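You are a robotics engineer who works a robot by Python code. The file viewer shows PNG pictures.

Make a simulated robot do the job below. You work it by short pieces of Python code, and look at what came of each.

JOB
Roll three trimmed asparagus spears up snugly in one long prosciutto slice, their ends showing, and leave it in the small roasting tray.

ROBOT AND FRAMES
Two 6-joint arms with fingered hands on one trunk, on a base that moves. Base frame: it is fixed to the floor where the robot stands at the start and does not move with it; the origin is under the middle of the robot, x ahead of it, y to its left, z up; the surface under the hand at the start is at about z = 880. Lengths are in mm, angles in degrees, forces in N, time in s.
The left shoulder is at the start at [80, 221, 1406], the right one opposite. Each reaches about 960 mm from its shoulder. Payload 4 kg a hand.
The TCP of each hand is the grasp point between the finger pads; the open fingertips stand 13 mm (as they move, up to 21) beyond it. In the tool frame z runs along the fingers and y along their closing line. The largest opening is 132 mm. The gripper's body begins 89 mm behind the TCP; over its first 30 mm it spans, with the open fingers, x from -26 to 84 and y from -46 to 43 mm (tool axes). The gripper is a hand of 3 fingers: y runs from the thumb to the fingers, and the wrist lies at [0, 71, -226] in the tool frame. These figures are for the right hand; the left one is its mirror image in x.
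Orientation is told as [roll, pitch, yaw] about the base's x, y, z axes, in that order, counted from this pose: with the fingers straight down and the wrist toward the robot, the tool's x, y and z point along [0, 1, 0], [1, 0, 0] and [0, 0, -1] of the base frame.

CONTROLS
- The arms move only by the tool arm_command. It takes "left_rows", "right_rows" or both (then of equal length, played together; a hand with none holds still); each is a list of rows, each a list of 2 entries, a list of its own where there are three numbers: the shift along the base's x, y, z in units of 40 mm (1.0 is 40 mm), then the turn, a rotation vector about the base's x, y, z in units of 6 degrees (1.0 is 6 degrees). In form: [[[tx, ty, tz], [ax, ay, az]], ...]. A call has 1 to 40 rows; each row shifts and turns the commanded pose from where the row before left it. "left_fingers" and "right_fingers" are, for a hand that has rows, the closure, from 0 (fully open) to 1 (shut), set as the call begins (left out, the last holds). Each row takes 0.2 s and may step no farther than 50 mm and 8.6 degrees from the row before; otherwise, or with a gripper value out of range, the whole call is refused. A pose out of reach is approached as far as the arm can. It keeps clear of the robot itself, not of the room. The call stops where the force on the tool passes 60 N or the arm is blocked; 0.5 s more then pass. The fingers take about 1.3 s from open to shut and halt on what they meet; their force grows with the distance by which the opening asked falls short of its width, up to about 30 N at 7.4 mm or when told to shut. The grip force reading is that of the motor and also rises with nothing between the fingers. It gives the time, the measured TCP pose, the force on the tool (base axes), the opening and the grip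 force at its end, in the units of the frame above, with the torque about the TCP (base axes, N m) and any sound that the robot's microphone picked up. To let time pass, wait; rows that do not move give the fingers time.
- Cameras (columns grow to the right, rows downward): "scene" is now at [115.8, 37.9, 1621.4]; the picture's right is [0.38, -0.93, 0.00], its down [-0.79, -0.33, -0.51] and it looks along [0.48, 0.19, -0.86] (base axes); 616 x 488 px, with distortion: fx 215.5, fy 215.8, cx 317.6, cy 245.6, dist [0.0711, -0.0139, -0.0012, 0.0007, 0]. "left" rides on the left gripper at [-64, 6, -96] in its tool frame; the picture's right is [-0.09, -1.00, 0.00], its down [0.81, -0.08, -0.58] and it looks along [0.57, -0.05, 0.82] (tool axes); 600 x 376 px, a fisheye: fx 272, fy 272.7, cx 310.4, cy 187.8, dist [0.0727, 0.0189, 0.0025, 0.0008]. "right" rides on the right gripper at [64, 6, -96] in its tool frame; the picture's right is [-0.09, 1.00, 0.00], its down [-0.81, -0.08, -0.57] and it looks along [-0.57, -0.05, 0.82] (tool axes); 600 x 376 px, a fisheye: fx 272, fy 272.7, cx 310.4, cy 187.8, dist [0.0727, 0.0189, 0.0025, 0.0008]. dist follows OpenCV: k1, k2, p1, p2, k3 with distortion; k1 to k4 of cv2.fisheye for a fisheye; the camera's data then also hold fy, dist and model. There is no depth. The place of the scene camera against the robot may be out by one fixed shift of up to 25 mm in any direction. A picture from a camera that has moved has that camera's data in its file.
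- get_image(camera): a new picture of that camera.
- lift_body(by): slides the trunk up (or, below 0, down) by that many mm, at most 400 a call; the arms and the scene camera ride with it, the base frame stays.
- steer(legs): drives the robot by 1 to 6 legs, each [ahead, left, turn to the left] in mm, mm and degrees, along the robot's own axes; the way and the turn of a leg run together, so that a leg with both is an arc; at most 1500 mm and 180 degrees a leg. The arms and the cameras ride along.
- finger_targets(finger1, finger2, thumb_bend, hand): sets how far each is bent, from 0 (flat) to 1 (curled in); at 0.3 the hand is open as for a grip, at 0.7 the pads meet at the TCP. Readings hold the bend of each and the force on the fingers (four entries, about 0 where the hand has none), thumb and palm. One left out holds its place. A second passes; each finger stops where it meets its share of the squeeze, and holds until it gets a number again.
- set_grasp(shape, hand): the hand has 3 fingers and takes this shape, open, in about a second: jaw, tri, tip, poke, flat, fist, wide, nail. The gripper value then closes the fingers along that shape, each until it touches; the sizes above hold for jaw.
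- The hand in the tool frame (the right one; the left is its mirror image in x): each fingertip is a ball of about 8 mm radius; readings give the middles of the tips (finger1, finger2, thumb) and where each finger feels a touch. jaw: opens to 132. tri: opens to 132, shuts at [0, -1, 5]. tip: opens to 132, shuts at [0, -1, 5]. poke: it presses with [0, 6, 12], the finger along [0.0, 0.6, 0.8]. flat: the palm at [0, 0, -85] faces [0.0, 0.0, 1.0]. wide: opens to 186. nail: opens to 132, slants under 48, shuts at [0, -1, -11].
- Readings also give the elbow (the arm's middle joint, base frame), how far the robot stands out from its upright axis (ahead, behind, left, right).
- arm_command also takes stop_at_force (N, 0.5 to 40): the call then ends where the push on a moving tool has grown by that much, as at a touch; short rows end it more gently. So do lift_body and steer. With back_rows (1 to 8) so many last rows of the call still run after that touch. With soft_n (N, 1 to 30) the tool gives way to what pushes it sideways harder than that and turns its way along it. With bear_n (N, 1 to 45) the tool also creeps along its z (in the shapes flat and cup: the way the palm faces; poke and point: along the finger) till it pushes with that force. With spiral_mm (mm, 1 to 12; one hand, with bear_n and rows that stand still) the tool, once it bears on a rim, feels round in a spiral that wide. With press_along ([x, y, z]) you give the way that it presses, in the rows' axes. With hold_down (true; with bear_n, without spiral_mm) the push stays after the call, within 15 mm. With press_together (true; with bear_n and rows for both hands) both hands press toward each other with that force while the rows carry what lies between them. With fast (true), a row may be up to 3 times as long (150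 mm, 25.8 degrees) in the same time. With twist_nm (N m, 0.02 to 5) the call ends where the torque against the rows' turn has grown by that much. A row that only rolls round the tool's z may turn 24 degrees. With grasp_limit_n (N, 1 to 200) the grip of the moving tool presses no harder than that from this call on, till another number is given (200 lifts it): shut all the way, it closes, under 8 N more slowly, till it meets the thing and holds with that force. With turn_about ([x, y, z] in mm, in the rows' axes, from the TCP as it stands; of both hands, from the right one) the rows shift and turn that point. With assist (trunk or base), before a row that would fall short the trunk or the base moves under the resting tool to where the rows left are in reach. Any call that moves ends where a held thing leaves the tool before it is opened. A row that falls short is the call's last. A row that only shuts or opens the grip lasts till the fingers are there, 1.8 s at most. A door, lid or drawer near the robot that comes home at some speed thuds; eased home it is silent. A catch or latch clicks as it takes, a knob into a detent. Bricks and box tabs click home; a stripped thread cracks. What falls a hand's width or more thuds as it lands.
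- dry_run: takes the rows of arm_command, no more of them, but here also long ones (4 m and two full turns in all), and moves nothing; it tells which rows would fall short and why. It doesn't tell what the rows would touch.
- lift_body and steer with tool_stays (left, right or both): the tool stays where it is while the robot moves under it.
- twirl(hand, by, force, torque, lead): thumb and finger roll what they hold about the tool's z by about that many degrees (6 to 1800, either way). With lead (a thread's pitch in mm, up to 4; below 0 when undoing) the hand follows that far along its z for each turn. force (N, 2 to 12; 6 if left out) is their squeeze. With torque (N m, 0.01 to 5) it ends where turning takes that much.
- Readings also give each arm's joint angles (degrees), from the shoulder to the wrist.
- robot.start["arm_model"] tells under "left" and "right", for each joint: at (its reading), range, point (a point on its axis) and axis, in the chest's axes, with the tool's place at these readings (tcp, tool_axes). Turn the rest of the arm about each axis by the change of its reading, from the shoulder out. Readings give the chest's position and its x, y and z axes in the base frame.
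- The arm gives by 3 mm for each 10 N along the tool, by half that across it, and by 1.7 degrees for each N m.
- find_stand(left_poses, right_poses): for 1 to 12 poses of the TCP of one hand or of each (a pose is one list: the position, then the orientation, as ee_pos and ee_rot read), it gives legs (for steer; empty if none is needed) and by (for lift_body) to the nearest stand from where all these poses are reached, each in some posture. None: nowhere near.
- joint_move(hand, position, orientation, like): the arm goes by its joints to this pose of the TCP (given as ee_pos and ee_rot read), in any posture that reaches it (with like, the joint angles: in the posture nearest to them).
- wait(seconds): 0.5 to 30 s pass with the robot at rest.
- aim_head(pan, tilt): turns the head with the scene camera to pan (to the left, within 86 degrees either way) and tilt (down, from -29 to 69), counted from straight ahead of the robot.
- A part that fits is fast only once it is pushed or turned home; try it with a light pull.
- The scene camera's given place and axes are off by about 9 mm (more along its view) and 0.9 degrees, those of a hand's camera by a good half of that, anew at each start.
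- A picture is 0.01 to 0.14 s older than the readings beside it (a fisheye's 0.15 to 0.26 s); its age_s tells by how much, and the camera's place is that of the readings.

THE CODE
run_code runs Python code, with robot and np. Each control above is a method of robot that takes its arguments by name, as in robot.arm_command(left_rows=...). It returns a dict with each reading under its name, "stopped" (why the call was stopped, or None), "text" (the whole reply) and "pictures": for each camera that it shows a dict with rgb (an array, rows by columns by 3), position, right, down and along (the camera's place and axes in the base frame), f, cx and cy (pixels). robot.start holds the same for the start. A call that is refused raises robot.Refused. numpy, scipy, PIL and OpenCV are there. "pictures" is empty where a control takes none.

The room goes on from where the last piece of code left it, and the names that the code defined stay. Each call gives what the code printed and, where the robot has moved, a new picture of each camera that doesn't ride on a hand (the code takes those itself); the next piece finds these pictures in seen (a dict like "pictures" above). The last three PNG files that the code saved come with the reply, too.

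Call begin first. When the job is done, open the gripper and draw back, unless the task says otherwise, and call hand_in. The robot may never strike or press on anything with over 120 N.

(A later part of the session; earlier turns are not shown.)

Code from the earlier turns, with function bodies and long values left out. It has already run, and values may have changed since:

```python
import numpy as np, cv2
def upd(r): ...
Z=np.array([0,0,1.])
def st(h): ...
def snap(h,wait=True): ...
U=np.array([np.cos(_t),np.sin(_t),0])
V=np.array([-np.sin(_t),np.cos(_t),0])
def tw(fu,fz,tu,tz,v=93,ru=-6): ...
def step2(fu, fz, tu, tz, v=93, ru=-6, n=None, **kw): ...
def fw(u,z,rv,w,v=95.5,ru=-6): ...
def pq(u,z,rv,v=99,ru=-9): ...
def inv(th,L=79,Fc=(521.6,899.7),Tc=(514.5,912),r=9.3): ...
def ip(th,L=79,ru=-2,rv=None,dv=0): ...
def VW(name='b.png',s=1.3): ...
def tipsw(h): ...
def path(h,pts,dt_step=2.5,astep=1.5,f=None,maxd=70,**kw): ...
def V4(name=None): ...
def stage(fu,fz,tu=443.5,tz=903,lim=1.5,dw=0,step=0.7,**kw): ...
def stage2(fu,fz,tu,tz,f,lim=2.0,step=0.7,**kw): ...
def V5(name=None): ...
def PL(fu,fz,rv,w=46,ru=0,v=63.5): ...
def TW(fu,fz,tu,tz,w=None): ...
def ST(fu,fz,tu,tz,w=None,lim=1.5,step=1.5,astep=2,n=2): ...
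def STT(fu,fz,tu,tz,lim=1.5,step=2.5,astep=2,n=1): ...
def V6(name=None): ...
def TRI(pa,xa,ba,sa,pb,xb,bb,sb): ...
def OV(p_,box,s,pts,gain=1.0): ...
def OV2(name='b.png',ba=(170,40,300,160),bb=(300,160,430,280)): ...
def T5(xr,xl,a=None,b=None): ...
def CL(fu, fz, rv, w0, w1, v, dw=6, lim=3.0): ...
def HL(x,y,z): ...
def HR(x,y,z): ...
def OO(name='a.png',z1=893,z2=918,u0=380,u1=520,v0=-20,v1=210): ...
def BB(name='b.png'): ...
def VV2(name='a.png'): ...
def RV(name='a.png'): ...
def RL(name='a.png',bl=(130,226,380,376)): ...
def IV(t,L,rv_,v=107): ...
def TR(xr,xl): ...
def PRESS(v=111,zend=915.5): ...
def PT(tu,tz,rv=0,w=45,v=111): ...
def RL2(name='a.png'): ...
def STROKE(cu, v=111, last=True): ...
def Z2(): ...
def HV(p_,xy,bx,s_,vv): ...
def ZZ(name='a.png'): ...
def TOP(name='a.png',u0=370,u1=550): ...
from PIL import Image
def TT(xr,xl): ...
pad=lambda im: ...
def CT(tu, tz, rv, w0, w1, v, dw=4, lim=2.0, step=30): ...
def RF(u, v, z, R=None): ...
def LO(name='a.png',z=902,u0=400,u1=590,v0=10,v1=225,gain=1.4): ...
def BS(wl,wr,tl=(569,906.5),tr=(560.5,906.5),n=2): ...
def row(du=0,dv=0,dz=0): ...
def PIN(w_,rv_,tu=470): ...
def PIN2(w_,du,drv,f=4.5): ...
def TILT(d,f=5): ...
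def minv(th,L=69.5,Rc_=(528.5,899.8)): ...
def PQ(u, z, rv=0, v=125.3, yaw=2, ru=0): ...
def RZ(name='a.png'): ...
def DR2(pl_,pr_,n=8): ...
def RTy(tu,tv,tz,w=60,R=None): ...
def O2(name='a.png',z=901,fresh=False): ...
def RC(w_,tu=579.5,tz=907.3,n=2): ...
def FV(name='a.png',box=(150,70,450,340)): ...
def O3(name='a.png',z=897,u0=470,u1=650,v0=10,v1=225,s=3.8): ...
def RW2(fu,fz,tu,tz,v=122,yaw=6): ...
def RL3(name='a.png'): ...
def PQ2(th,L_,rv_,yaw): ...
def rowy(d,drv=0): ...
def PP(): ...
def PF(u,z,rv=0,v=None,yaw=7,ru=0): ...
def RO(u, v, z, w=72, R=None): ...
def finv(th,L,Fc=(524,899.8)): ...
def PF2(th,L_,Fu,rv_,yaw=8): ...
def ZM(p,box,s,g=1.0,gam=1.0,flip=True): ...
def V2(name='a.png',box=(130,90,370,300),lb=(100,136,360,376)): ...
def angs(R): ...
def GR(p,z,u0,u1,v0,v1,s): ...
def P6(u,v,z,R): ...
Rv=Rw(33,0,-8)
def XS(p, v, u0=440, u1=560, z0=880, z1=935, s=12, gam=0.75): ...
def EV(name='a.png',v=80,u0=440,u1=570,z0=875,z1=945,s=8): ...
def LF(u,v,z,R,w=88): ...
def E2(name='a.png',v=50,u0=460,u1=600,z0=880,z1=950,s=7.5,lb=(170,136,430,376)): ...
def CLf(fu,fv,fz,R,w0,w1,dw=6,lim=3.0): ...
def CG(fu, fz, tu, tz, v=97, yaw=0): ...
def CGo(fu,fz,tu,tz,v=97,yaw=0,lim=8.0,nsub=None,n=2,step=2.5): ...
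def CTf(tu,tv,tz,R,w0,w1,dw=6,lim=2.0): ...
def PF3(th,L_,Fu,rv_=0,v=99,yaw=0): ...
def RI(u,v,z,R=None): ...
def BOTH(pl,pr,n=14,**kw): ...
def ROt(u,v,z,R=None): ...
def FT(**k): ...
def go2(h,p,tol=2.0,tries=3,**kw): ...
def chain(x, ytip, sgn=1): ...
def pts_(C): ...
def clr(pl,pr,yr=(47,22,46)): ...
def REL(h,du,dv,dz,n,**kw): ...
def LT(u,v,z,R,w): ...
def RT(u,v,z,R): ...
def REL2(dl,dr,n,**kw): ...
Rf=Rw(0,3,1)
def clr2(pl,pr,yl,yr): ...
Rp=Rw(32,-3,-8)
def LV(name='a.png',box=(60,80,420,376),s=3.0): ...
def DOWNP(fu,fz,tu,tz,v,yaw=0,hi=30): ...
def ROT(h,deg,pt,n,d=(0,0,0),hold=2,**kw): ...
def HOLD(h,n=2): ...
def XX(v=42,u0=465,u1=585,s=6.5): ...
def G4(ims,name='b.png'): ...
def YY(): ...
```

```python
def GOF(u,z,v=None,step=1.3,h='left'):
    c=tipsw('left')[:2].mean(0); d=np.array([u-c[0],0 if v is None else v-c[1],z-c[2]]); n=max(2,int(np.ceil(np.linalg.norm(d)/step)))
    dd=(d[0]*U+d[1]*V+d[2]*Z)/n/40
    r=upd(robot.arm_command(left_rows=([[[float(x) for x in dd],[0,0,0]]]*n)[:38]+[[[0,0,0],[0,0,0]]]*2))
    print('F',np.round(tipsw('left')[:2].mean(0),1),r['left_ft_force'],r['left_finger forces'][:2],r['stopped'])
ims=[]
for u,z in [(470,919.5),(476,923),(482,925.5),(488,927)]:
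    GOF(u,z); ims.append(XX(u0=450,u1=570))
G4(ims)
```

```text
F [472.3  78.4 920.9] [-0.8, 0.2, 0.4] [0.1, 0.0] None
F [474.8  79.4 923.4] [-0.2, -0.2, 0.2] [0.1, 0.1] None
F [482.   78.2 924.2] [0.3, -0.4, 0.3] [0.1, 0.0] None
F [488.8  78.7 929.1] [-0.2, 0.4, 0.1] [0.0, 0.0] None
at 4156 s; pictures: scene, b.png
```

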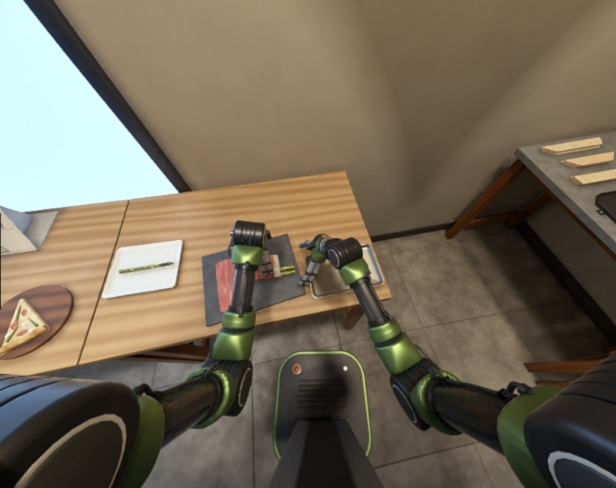

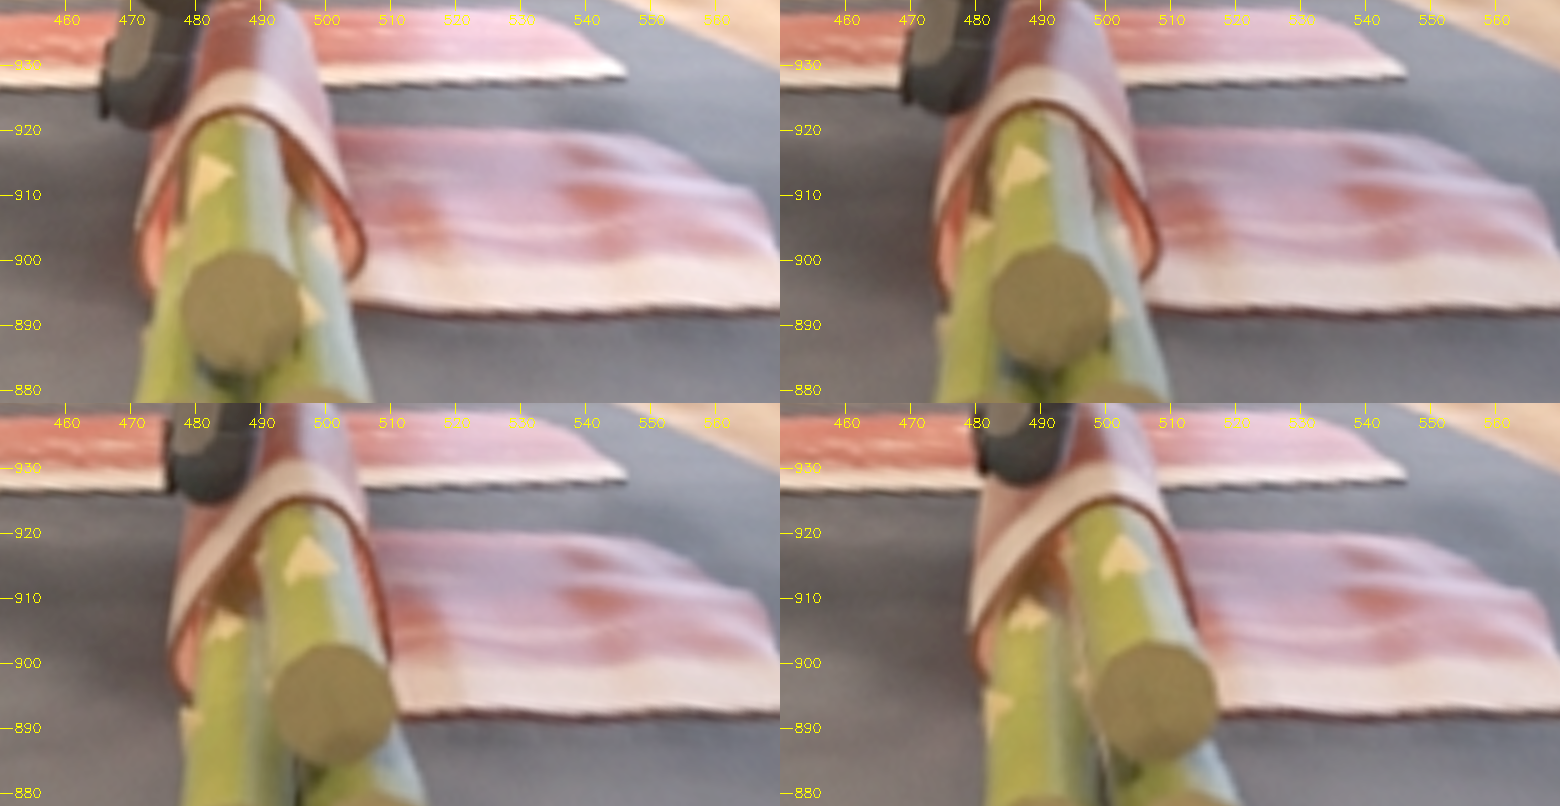

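```python
ims=[]
for du,dz in [(5,-1.5),(5,-0.5),(5,-0.5),(5,-0.5)]:
    r=REL('left',du,0,dz,4); HOLD('left',1); ims.append(XX(u0=460,u1=580))
G4(ims)
```

```text
left uvz [564.8  82.8 928.4] rot [0.0, -3.0, -168.2] F [-1.6 -0.3  1. ] w 131.6 gf 0.1 ff [0.0, 0.0, 0.0, 0.1, 0.0, 0.0] 
   tips [[491.0, 92.4, 927.7], [490.9, 68.4, 927.4], [639.6, 84.3, 920.5]] q [-5, 0, 0, 111, -12, -76, -162] 
left uvz [571.6  80.7 928.1] rot [0.0, -3.0, -168.2] F [-1.2  1.1  0.9] w 131.3 gf 0.0 ff [0.1, 0.0, 0.0, 0.1, 0.0, 0.1] 
   tips [[497.7, 90.4, 927.4], [497.2, 66.5, 927.5], [646.3, 82.2, 920.2]] q [-5, 1, 0, 110, -12, -76, -162] 
left uvz [576.5  81.8 928.5] rot [0.0, -3.1, -168.1] F [-0.5  0.8  1.1] w 131.9 gf 0.0 ff [0.0, 0.0, 0.0, 0.0, 0.0, 0.1] 
   tips [[502.6, 91.3, 927.9], [501.8, 68.4, 927.7], [651.3, 83.4, 920.4]] q [-5, 2, 0, 109, -11, -76, -162] 
left uvz [582.8  80.2 927.9] rot [0.0, -3.2, -168.2] F [-0.6  1.2  3. ] w 132.1 gf 0.1 ff [0.0, 0.0, 0.1, 0.0, 0.0, 0.0] 
   tips [[508.0, 90.1, 926.9], [509.1, 67.0, 926.6], [657.5, 81.7, 919.7]] q [-5, 3, 0, 108, -11, -76, -162]
at 4167 s; pictures: scene, b.png
```

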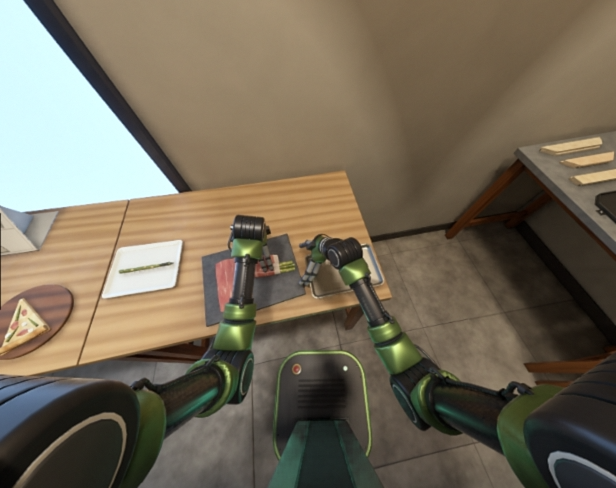

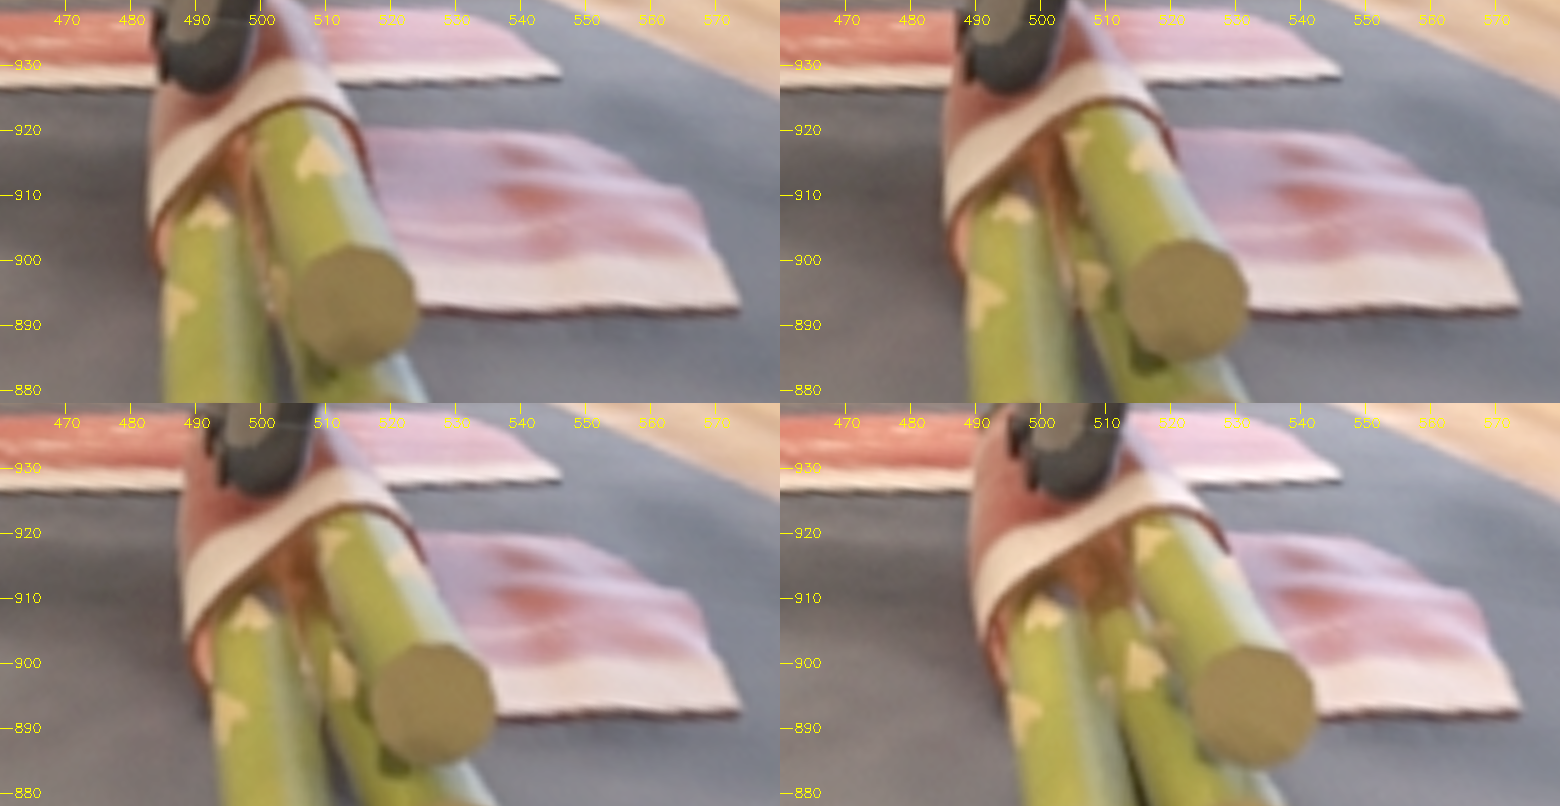

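```python
O3('a.png',z=905,u0=460,u1=600,v0=-30,v1=190,s=3.4)
a=snap('right'); Image.fromarray(XS(a,-12,470,560,875,935,9)).save('b.png'); HOLD('left',3); st('left')
```

```text
left uvz [582.7  80.1 927.9] rot [0.0, -3.2, -168.4] F [-0.7  0.3  2.6] w 132.1 gf 0.0 ff [0.1, 0.0, 0.0, 0.0, 0.0, 0.1] 
   tips [[508.6, 90.5, 927.2], [509.0, 67.2, 926.6], [657.5, 81.3, 919.7]] q [-5, 3, 0, 108, -11, -76, -162]
at 4169 s; pictures: scene, a.png, b.png
```

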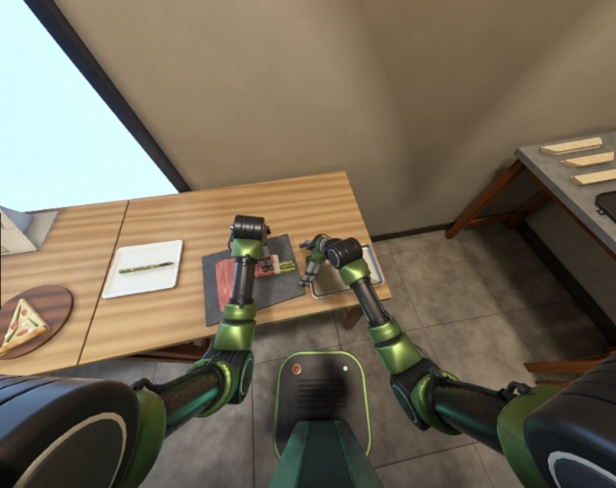

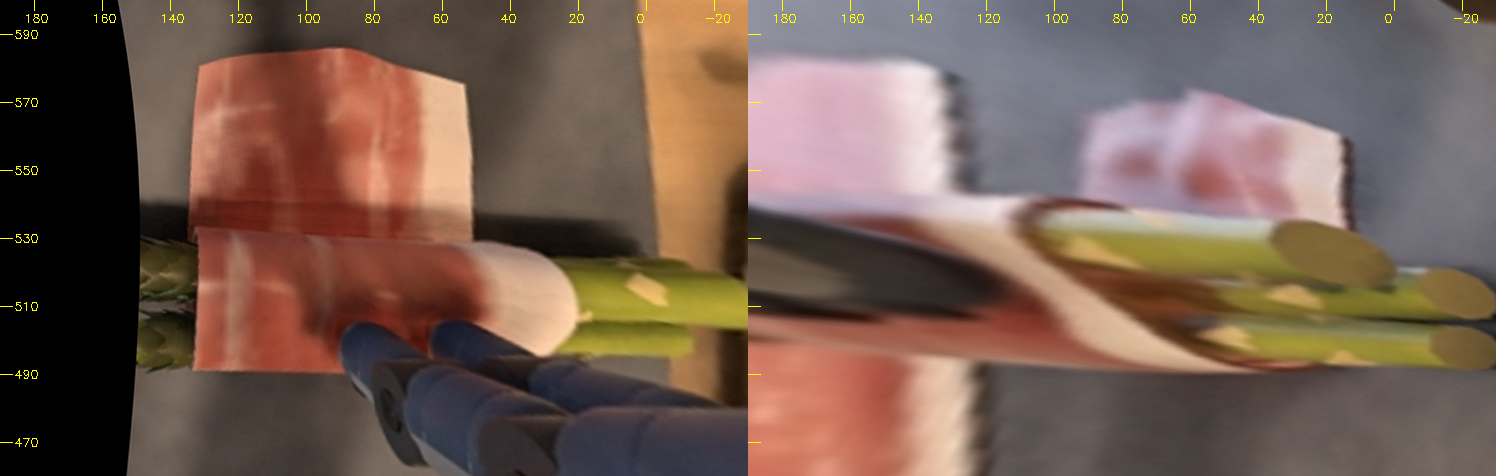

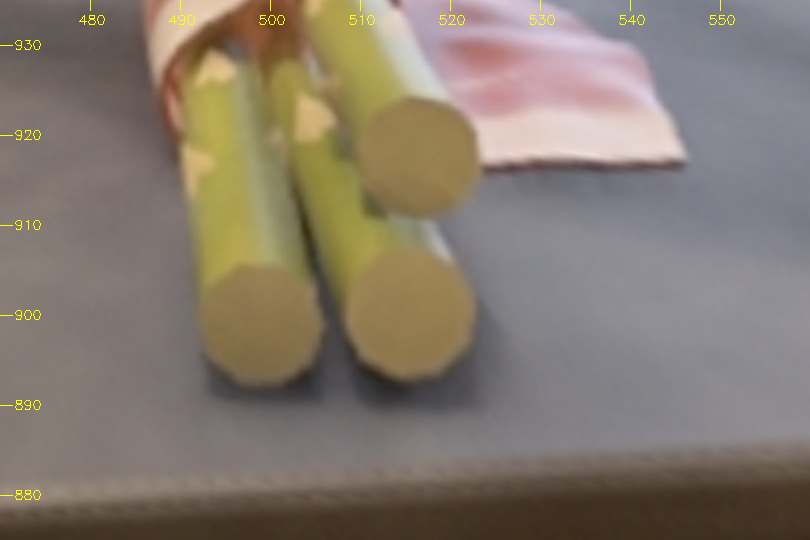

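```python
ims=[]
for du,dz in [(4,0.7),(4,0),(4,-0.3),(4,-0.5)]:
    r=REL('left',du,0,dz,4); HOLD('left',1); ims.append(XX(u0=470,u1=590))
G4(ims)
O3('a.png',z=905,u0=470,u1=610,v0=-30,v1=190,s=3.4)
```

```text
left uvz [586.3  81.  928.3] rot [0.0, -3.0, -168.1] F [-0.4  0.4  1.1] w 132.1 gf 0.0 ff [0.1, 0.0, 0.0, 0.0, 0.0, 0.0] 
   tips [[512.4, 91.2, 927.5], [512.6, 67.7, 926.8], [661.0, 82.6, 920.4]] q [-4, 3, 0, 108, -11, -76, -162] 
left uvz [590.4  79.4 928. ] rot [0.0, -3.1, -168.2] F [-0.5  0.7  1.3] w 131.6 gf 0.0 ff [0.0, 0.0, 0.0, 0.1, 0.0, 0.0] 
   tips [[516.6, 89.7, 927.4], [516.4, 65.8, 927.3], [665.2, 80.9, 919.9]] q [-4, 4, 0, 107, -11, -75, -163] 
left uvz [594.1  81.2 927.2] rot [0.0, -3.1, -168.2] F [-0.5 -0.8  2.2] w 131.8 gf 0.2 ff [0.1, 0.1, 0.0, 0.1, 0.1, 0.1] 
   tips [[520.3, 91.6, 926.6], [520.1, 67.7, 926.5], [668.9, 82.7, 919.1]] q [-4, 4, 0, 106, -11, -75, -163] 
left uvz [597.9  80.3 928.1] rot [0.0, -3.2, -168.1] F [-1.3  0.1  1.7] w 131.9 gf 0.1 ff [0.0, 0.0, 0.1, 0.0, 0.0, 0.0] 
   tips [[524.1, 90.5, 927.6], [523.9, 66.6, 927.5], [672.7, 82.0, 919.9]] q [-4, 5, 0, 105, -11, -75, -163]
at 4184 s; pictures: scene, b.png, a.png
```

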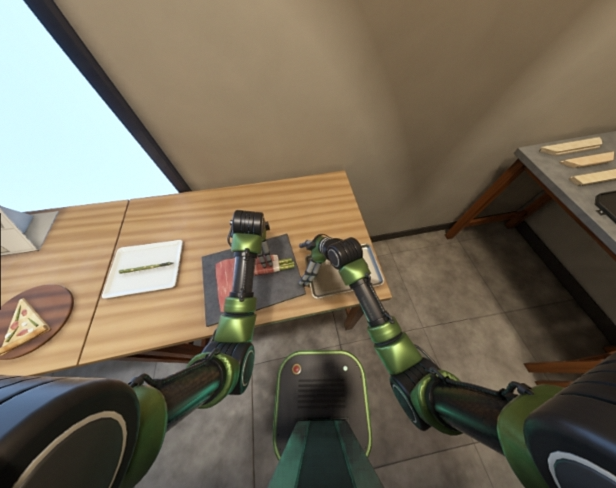

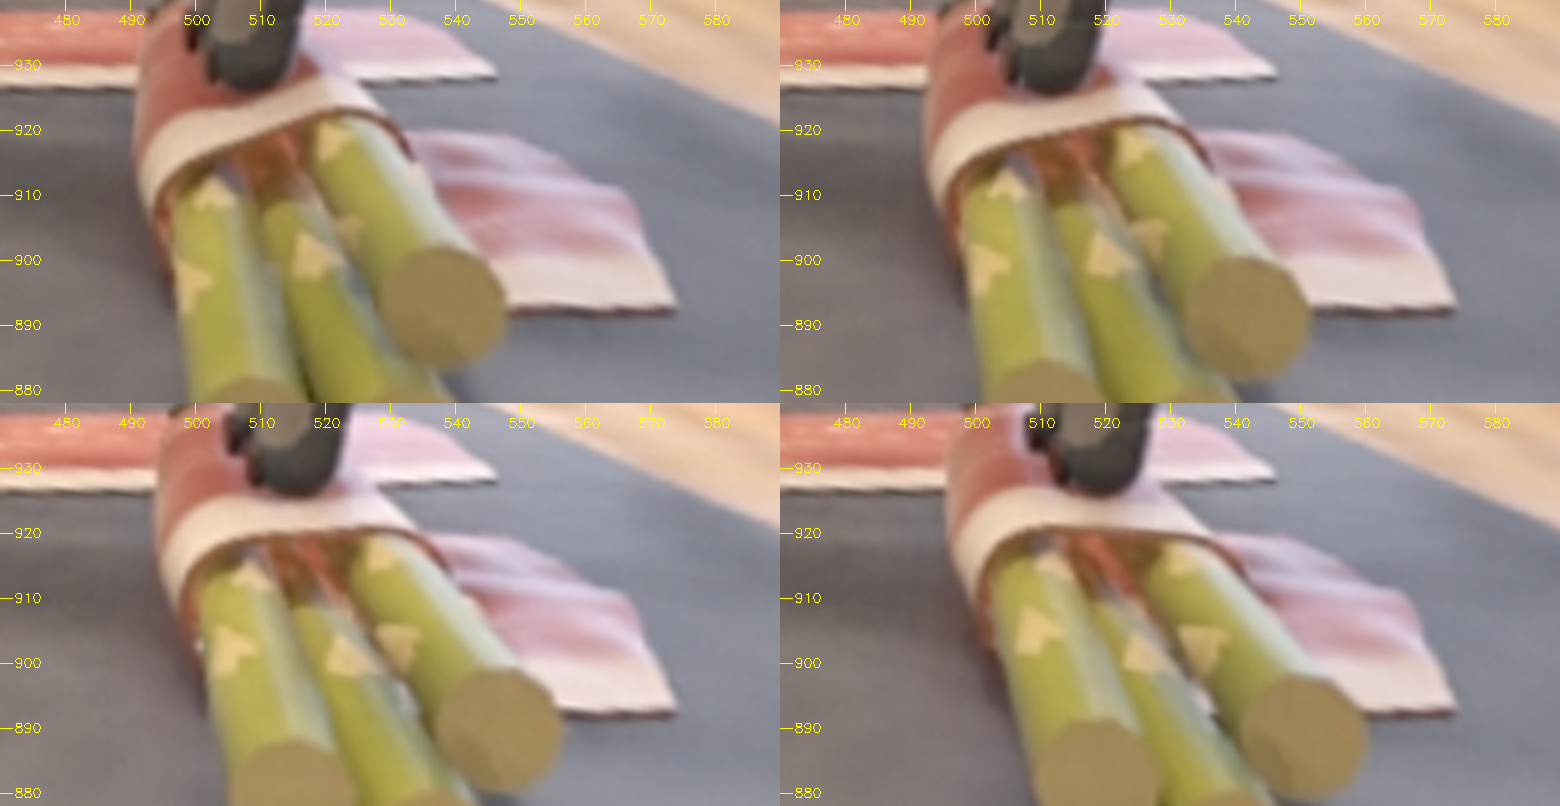

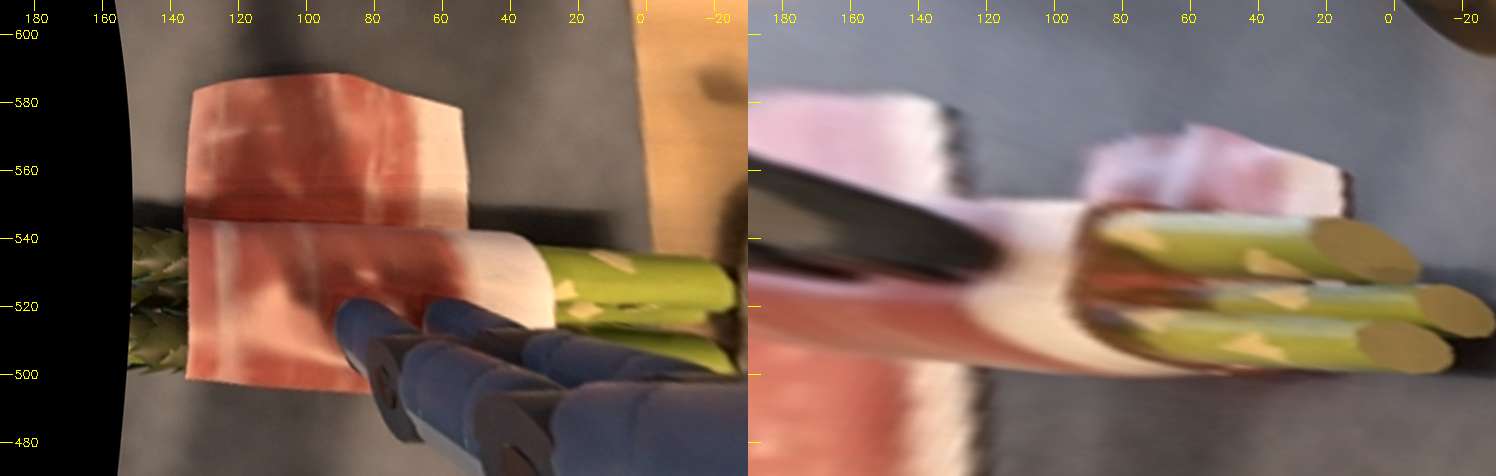

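```python
ims=[]
for du,dz in [(4,-0.3),(4,-0.5),(4,-0.7),(4,-1)]:
    r=REL('left',du,0,dz,4); HOLD('left',1); ims.append(XX(u0=480,u1=600))
G4(ims)
O3('a.png',z=905,u0=480,u1=620,v0=-30,v1=190,s=3.4)
```

```text
left uvz [601.9  81.9 926.4] rot [0.0, -3.2, -168.2] F [-1.9 -0.6  2.9] w 131.8 gf 0.0 ff [0.1, 0.1, 0.0, 0.1, 0.1, 0.0] 
   tips [[525.8, 92.8, 926.3], [527.7, 68.7, 925.4], [676.6, 83.4, 918.2]] q [-4, 6, 0, 105, -11, -75, -163] 
left uvz [605.4  81.8 927.2] rot [0.0, -3.1, -168.2] F [-0.2  0.   2.7] w 131.4 gf 0.0 ff [0.1, 0.0, 0.0, 0.1, 0.0, 0.0] 
   tips [[530.5, 92.2, 925.9], [531.2, 68.5, 926.0], [680.2, 83.3, 919.1]] q [-4, 6, 0, 104, -11, -75, -163] 
left uvz [610.   81.8 926.5] rot [0.0, -3.1, -168.2] F [ 0.5 -0.2  2.1] w 131.4 gf 0.0 ff [0.0, 0.0, 0.0, 0.0, 0.0, 0.0] 
   tips [[536.3, 91.8, 925.5], [537.7, 68.1, 925.3], [684.8, 83.3, 918.4]] q [-3, 7, 0, 103, -11, -74, -163] 
left uvz [614.   81.  925.7] rot [0.0, -3.1, -168.2] F [-0.1 -0.4  1.4] w 131.7 gf 0.0 ff [0.0, 0.0, 0.0, 0.0, 0.0, 0.0] 
   tips [[539.1, 91.3, 923.9], [540.2, 66.9, 925.1], [688.8, 82.5, 917.6]] q [-3, 7, 0, 102, -11, -74, -163]
at 4195 s; pictures: scene, b.png, a.png
```

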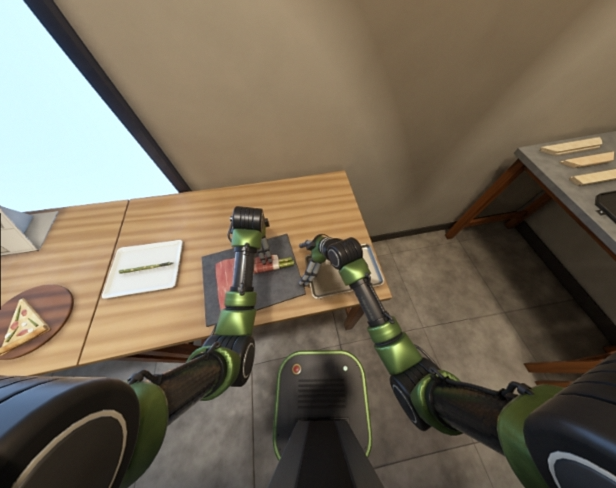

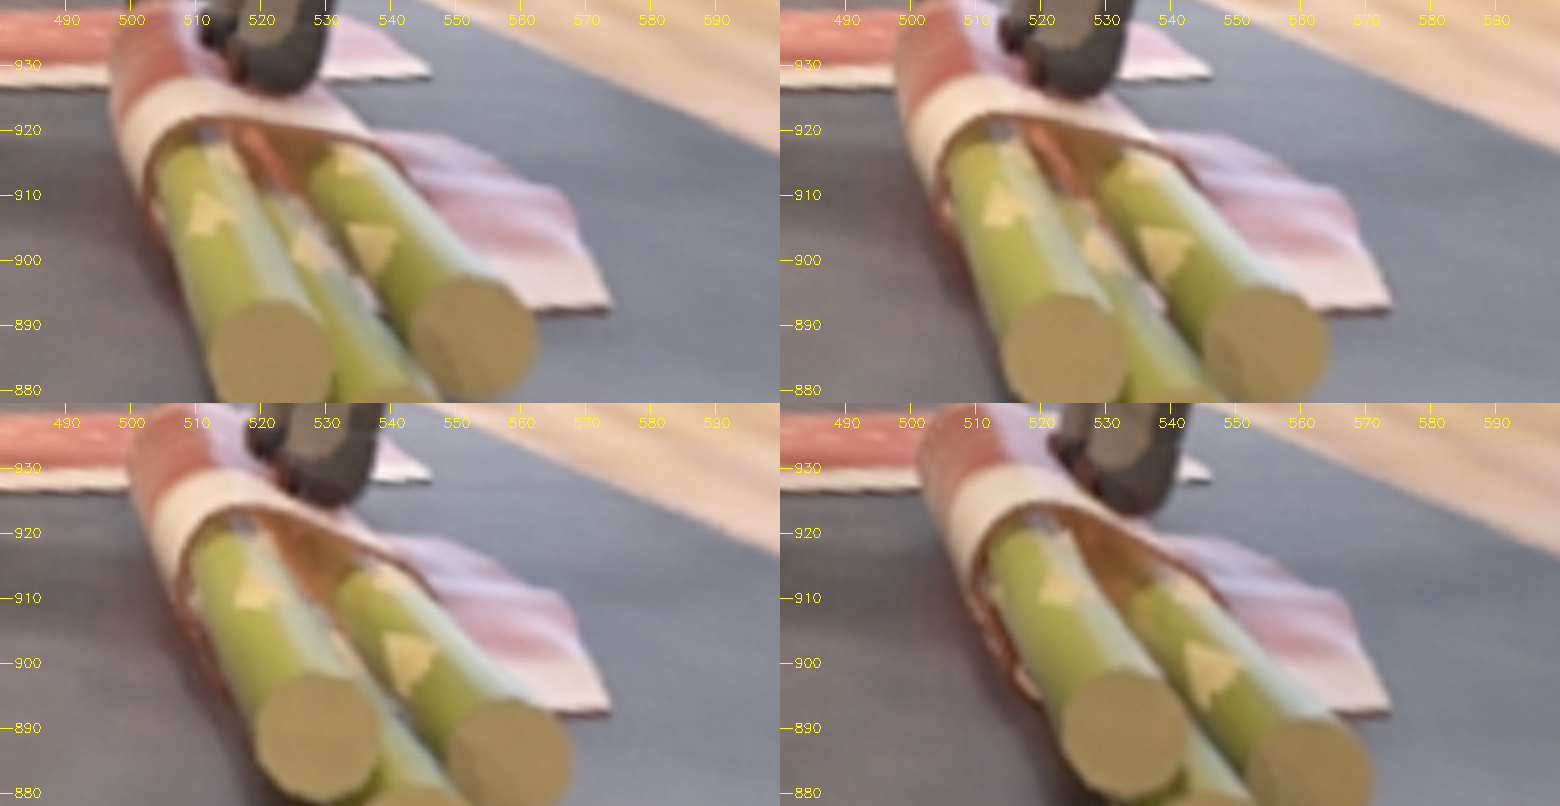

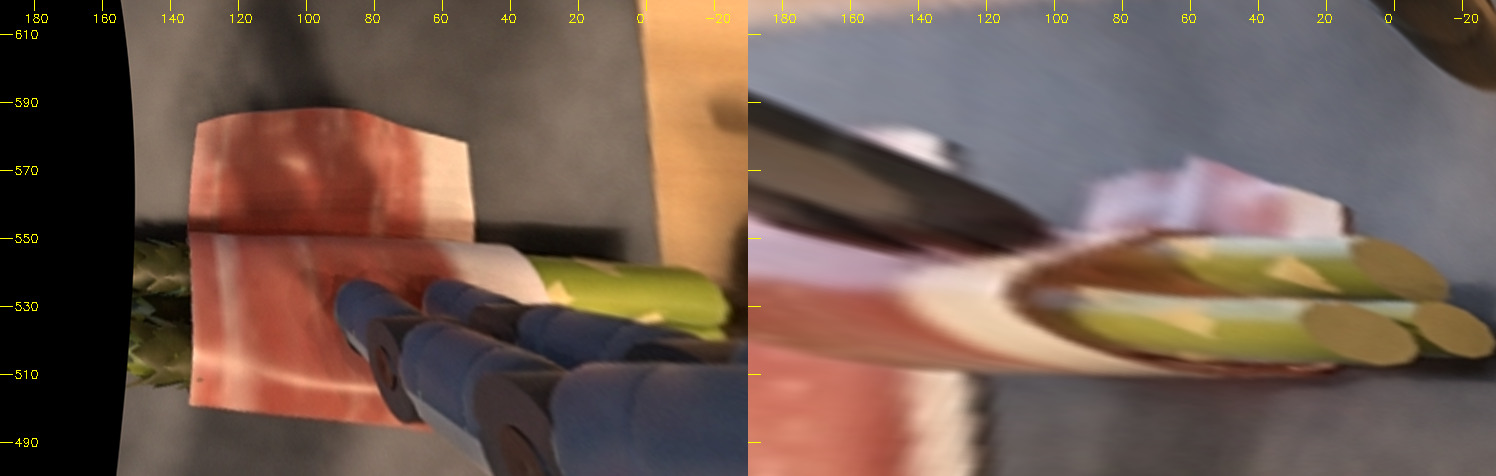

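```python
HOLD('left',1); st('left'); st('right')
ims=[]
for du,dz in [(4,-1.5),(3,-2)]:
    r=REL('left',du,0,dz,4); HOLD('left',1); ims.append(XX(u0=480,u1=600))
r=REL2((0,0,0),(38,0,0),10); HOLD('right',2); ims.append(XX(u0=480,u1=600))
ims.append(XS(snap('right'),-12,480,600,878,940,6.5))
G4(ims)
```

```text
left uvz [614.2  81.1 925.7] rot [-0.1, -3.1, -168.2] F [-0.3 -0.5  1.1] w 132.0 gf 0.1 ff [0.0, 0.1, 0.0, 0.1, 0.0, 0.0] 
   tips [[540.3, 90.9, 924.2], [540.3, 66.8, 924.8], [689.0, 82.6, 917.6]] q [-3, 7, 0, 102, -11, -74, -163] 
right uvz [496.3 -45.4 931.9] rot [-32.8, 0.2, -177.5] F [ 0.9 -1.2  0.4] w 134.3 gf 0.0 ff [0.0, 0.0, 0.0, 0.1, 0.0, 0.0] 
   tips [[421.7, -42.1, 920.1], [425.4, -22.0, 933.8], [570.4, -53.3, 928.9]] q [-25, -2, 0, 108, 11, -56, -149] 
left uvz [618.1  81.5 922.1] rot [-0.1, -3.1, -168.2] F [0.9 0.1 1.4] w 131.9 gf 0.0 ff [0.0, 0.0, 0.1, 0.0, 0.0, 0.0] 
   tips [[542.6, 92.0, 921.4], [544.1, 67.2, 921.2], [692.8, 83.0, 914.0]] q [-3, 8, 0, 101, -10, -73, -163] 
left uvz [621.1  82.3 921.6] rot [-0.1, -3.1, -168.2] F [0.3 0.7 0.9] w 131.4 gf 0.1 ff [0.0, 0.0, 0.0, 0.0, 0.1, 0.1] 
   tips [[547.3, 92.3, 921.1], [547.2, 68.6, 920.6], [695.9, 83.9, 913.5]] q [-3, 8, 0, 101, -10, -73, -163] 
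left uvz [621.6  82.7 921.2] rot [-0.1, -3.1, -168.2] F [ 0.7 -0.3  0.7] w 131.8 gf 0.1 ff [0.0, 0.0, 0.1, 0.0, 0.0, 0.0] 
   tips [[547.8, 92.6, 920.7], [547.7, 68.9, 920.2], [696.3, 84.2, 913.1]] q [-3, 8, 0, 101, -10, -73, -163] 
right uvz [533.3 -45.8 931.7] rot [-32.8, 0.2, -177.5] F [ 0.5 -1.5  0.4] w 134.3 gf 0.0 ff [0.0, 0.0, 0.0, 0.0, 0.0, 0.0] 
   tips [[458.6, -42.6, 919.9], [462.3, -22.4, 933.6], [607.3, -53.7, 928.7]] q [-24, 3, 0, 102, 12, -56, -150]
at 4206 s; pictures: scene, b.png
```

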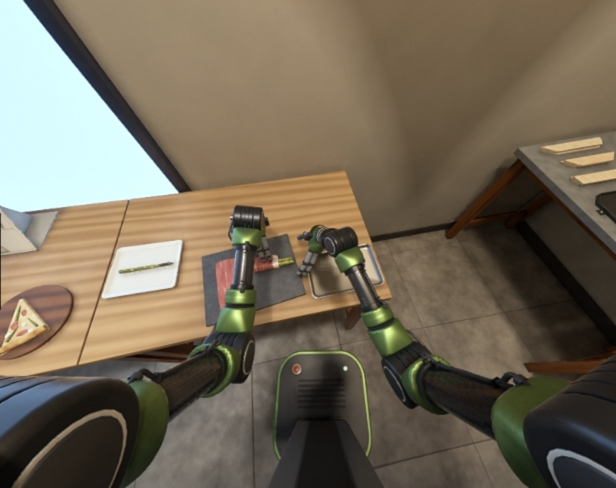

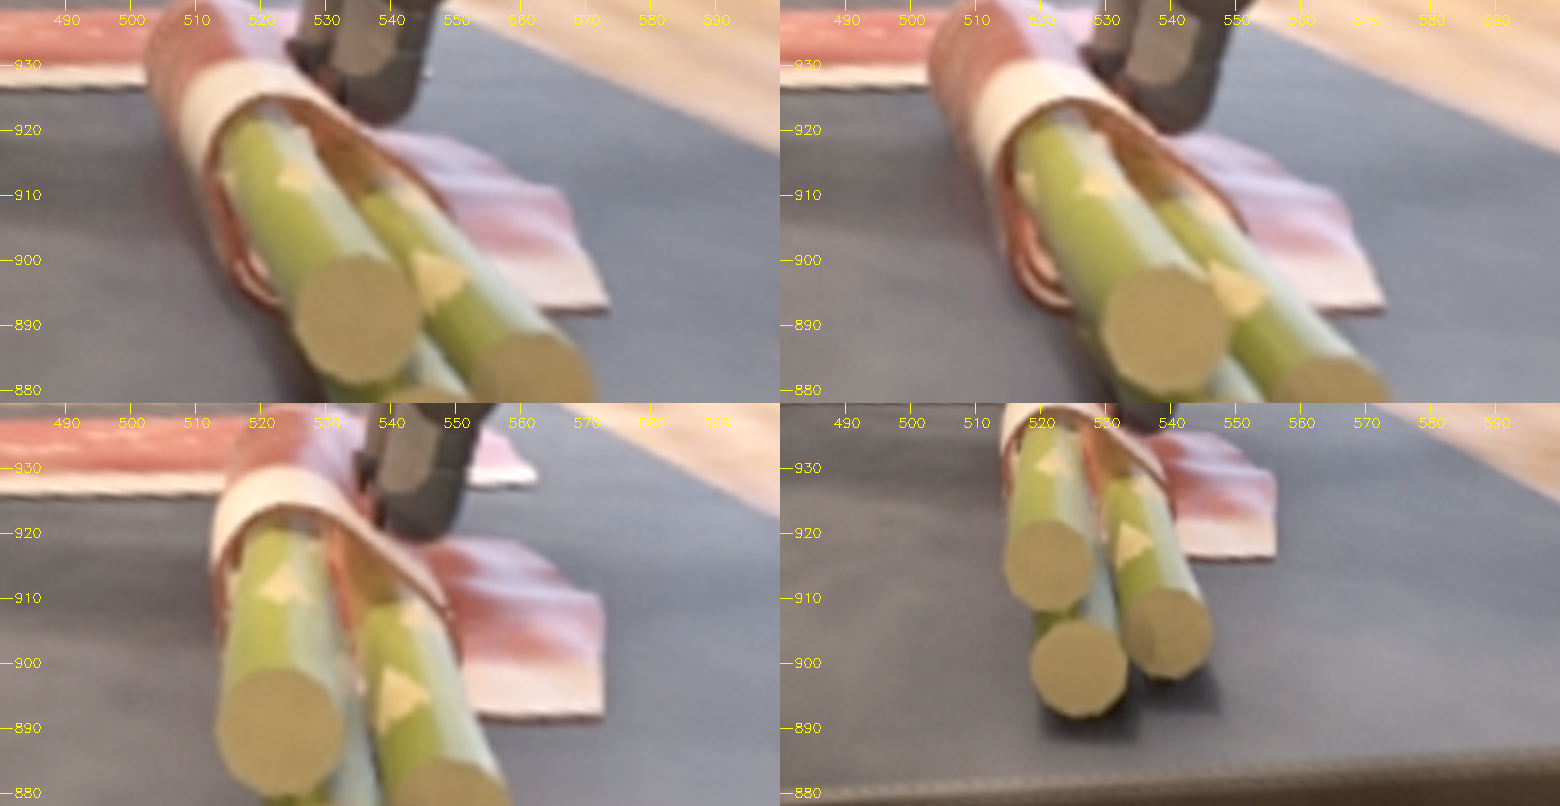

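```python
ims=[]
for du,dz in [(4,-2),(4,-1.5),(4,-1)]:
    r=REL('left',du,0,dz,4); HOLD('left',1); ims.append(XX(u0=485,u1=605))
ims.append(XS(snap('right'),-12,485,605,878,940,6.5))
G4(ims)
```

```text
left uvz [625.9  82.5 919.4] rot [0.0, -3.3, -168.3] F [ 1.3 -0.2  2.1] w 132.0 gf 0.1 ff [0.0, 0.1, 0.0, 0.0, 0.0, 0.0] 
   tips [[551.3, 93.2, 918.4], [552.3, 69.0, 918.6], [700.6, 83.8, 911.1]] q [-3, 8, 0, 100, -10, -73, -163] 
left uvz [629.1  80.9 918.4] rot [0.0, -3.2, -168.3] F [ 0.3 -0.3  2.1] w 132.0 gf 0.0 ff [0.0, 0.0, 0.1, 0.0, 0.1, 0.1] 
   tips [[554.8, 91.2, 917.3], [554.7, 67.2, 918.0], [703.8, 82.2, 910.2]] q [-3, 9, 0, 99, -10, -72, -164] 
left uvz [634.3  81.4 917.1] rot [0.0, -3.0, -168.2] F [-0.   1.   0.3] w 131.5 gf 0.1 ff [0.0, 0.0, 0.1, 0.1, 0.0, 0.1] 
   tips [[559.8, 91.5, 915.5], [560.0, 67.6, 916.4], [709.1, 82.9, 909.2]] q [-2, 10, 0, 98, -10, -72, -164]
at 4216 s; pictures: scene, b.png
```

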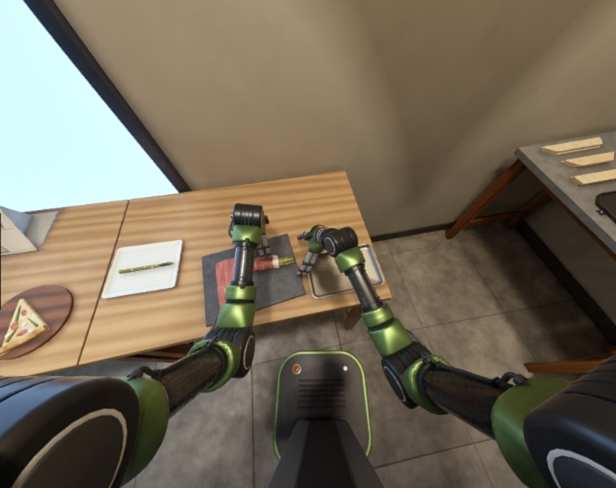

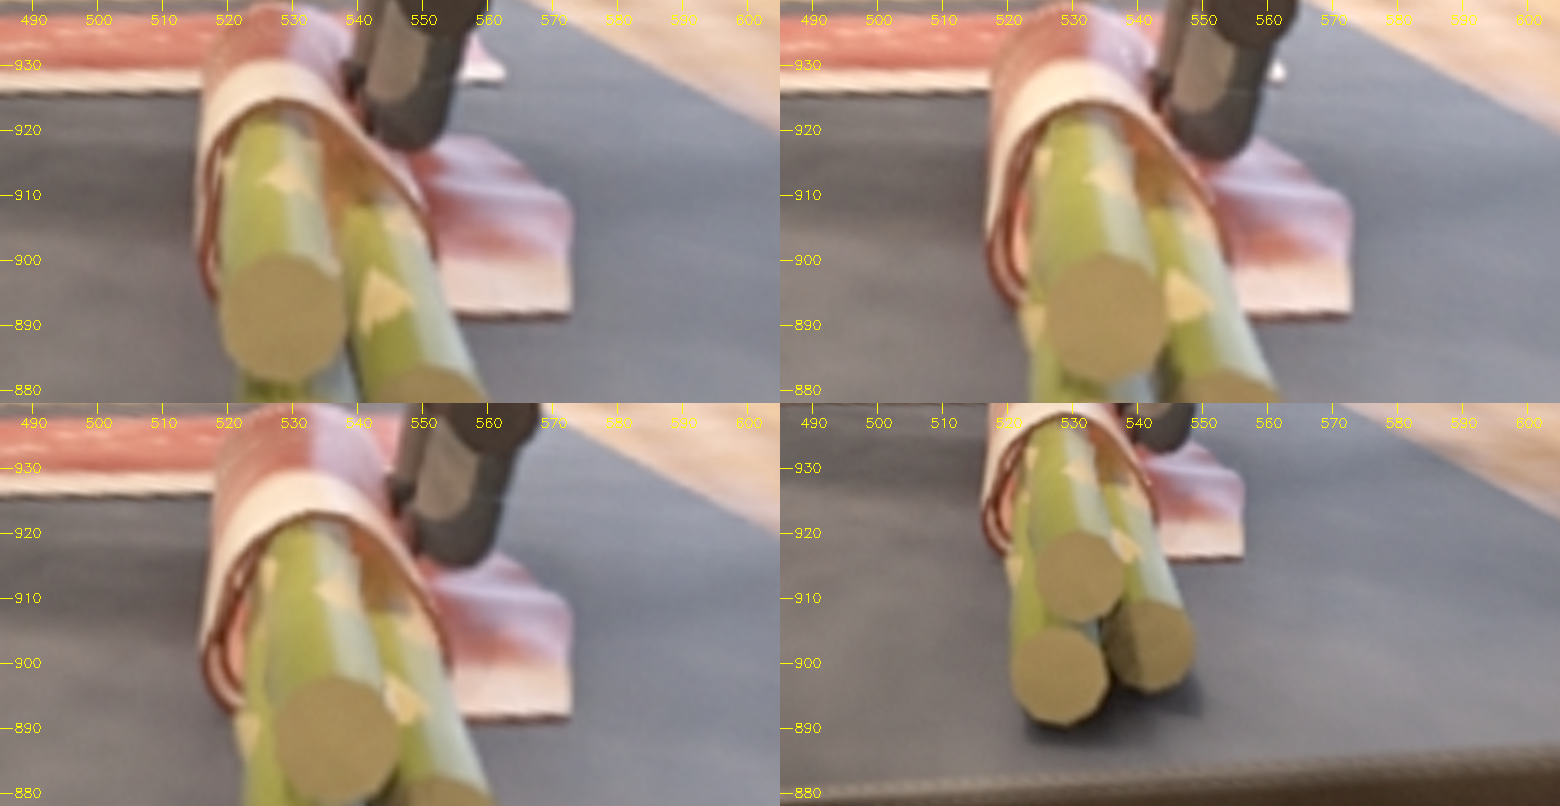

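```python
r=REL('left',4,0,4,3); r=REL('left',0,0,18,5)
r=path('left',[LF(520,80,939,Rf,131),LF(508,80,928,Rf,131),LF(509,80,913,Rf,131)],dt_step=4,astep=2); HOLD('left',2)
ims=[XX(u0=495,u1=615)]
for u,z in [(517,914),(523,918),(529,922),(535,925),(541,927)]:
    GOF(u,z); ims.append(XX(u0=495,u1=615))
G4(ims)
```

```text
left uvz [636.4  81.7 920.6] rot [0.1, -2.9, -168.2] F [ 0.4 -0.3 -0.1] w 131.5 gf 0.0 ff [0.0, 0.0, 0.0, 0.0, 0.0, 0.0] 
   tips [[561.9, 91.8, 918.8], [562.1, 67.9, 919.8], [711.2, 83.2, 912.8]] q [-2, 10, 0, 98, -10, -72, -164] 
left uvz [637.8  82.4 939.1] rot [-0.1, -2.9, -168.2] F [-0.4 -0.4  0.6] w 131.5 gf 0.1 ff [0.0, 0.0, 0.1, 0.0, 0.1, 0.0] 
   tips [[563.3, 92.5, 937.4], [563.4, 68.6, 938.3], [712.6, 83.9, 931.3]] q [-2, 11, 0, 100, -10, -75, -164] 
left uvz [581.7  80.1 914. ] rot [0.0, -3.0, -168.7] F [-0.1  0.4  0. ] w 131.5 gf 0.1 ff [0.1, 0.1, 0.0, 0.1, 0.0, 0.0] 
   tips [[507.3, 90.8, 912.4], [507.3, 66.9, 913.3], [656.5, 80.9, 906.1]] q [-4, 2, 0, 106, -11, -73, -162] 
F [517.5  80.1 914.8] [-0.8, -0.6, 0.8] [0.1, 0.0] None
F [523.2  79.6 916.3] [0.1, 0.2, 0.3] [0.1, 0.0] None
F [529.1  81.1 922. ] [0.4, -0.2, -0.4] [0.0, 0.0] None
F [534.9  79.7 923.4] [-0.9, 0.3, -0.2] [0.1, 0.0] None
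F [540.7  80.2 927.1] [0.3, 0.3, 0.8] [0.1, 0.0] None
at 4237 s; pictures: scene, b.png
```

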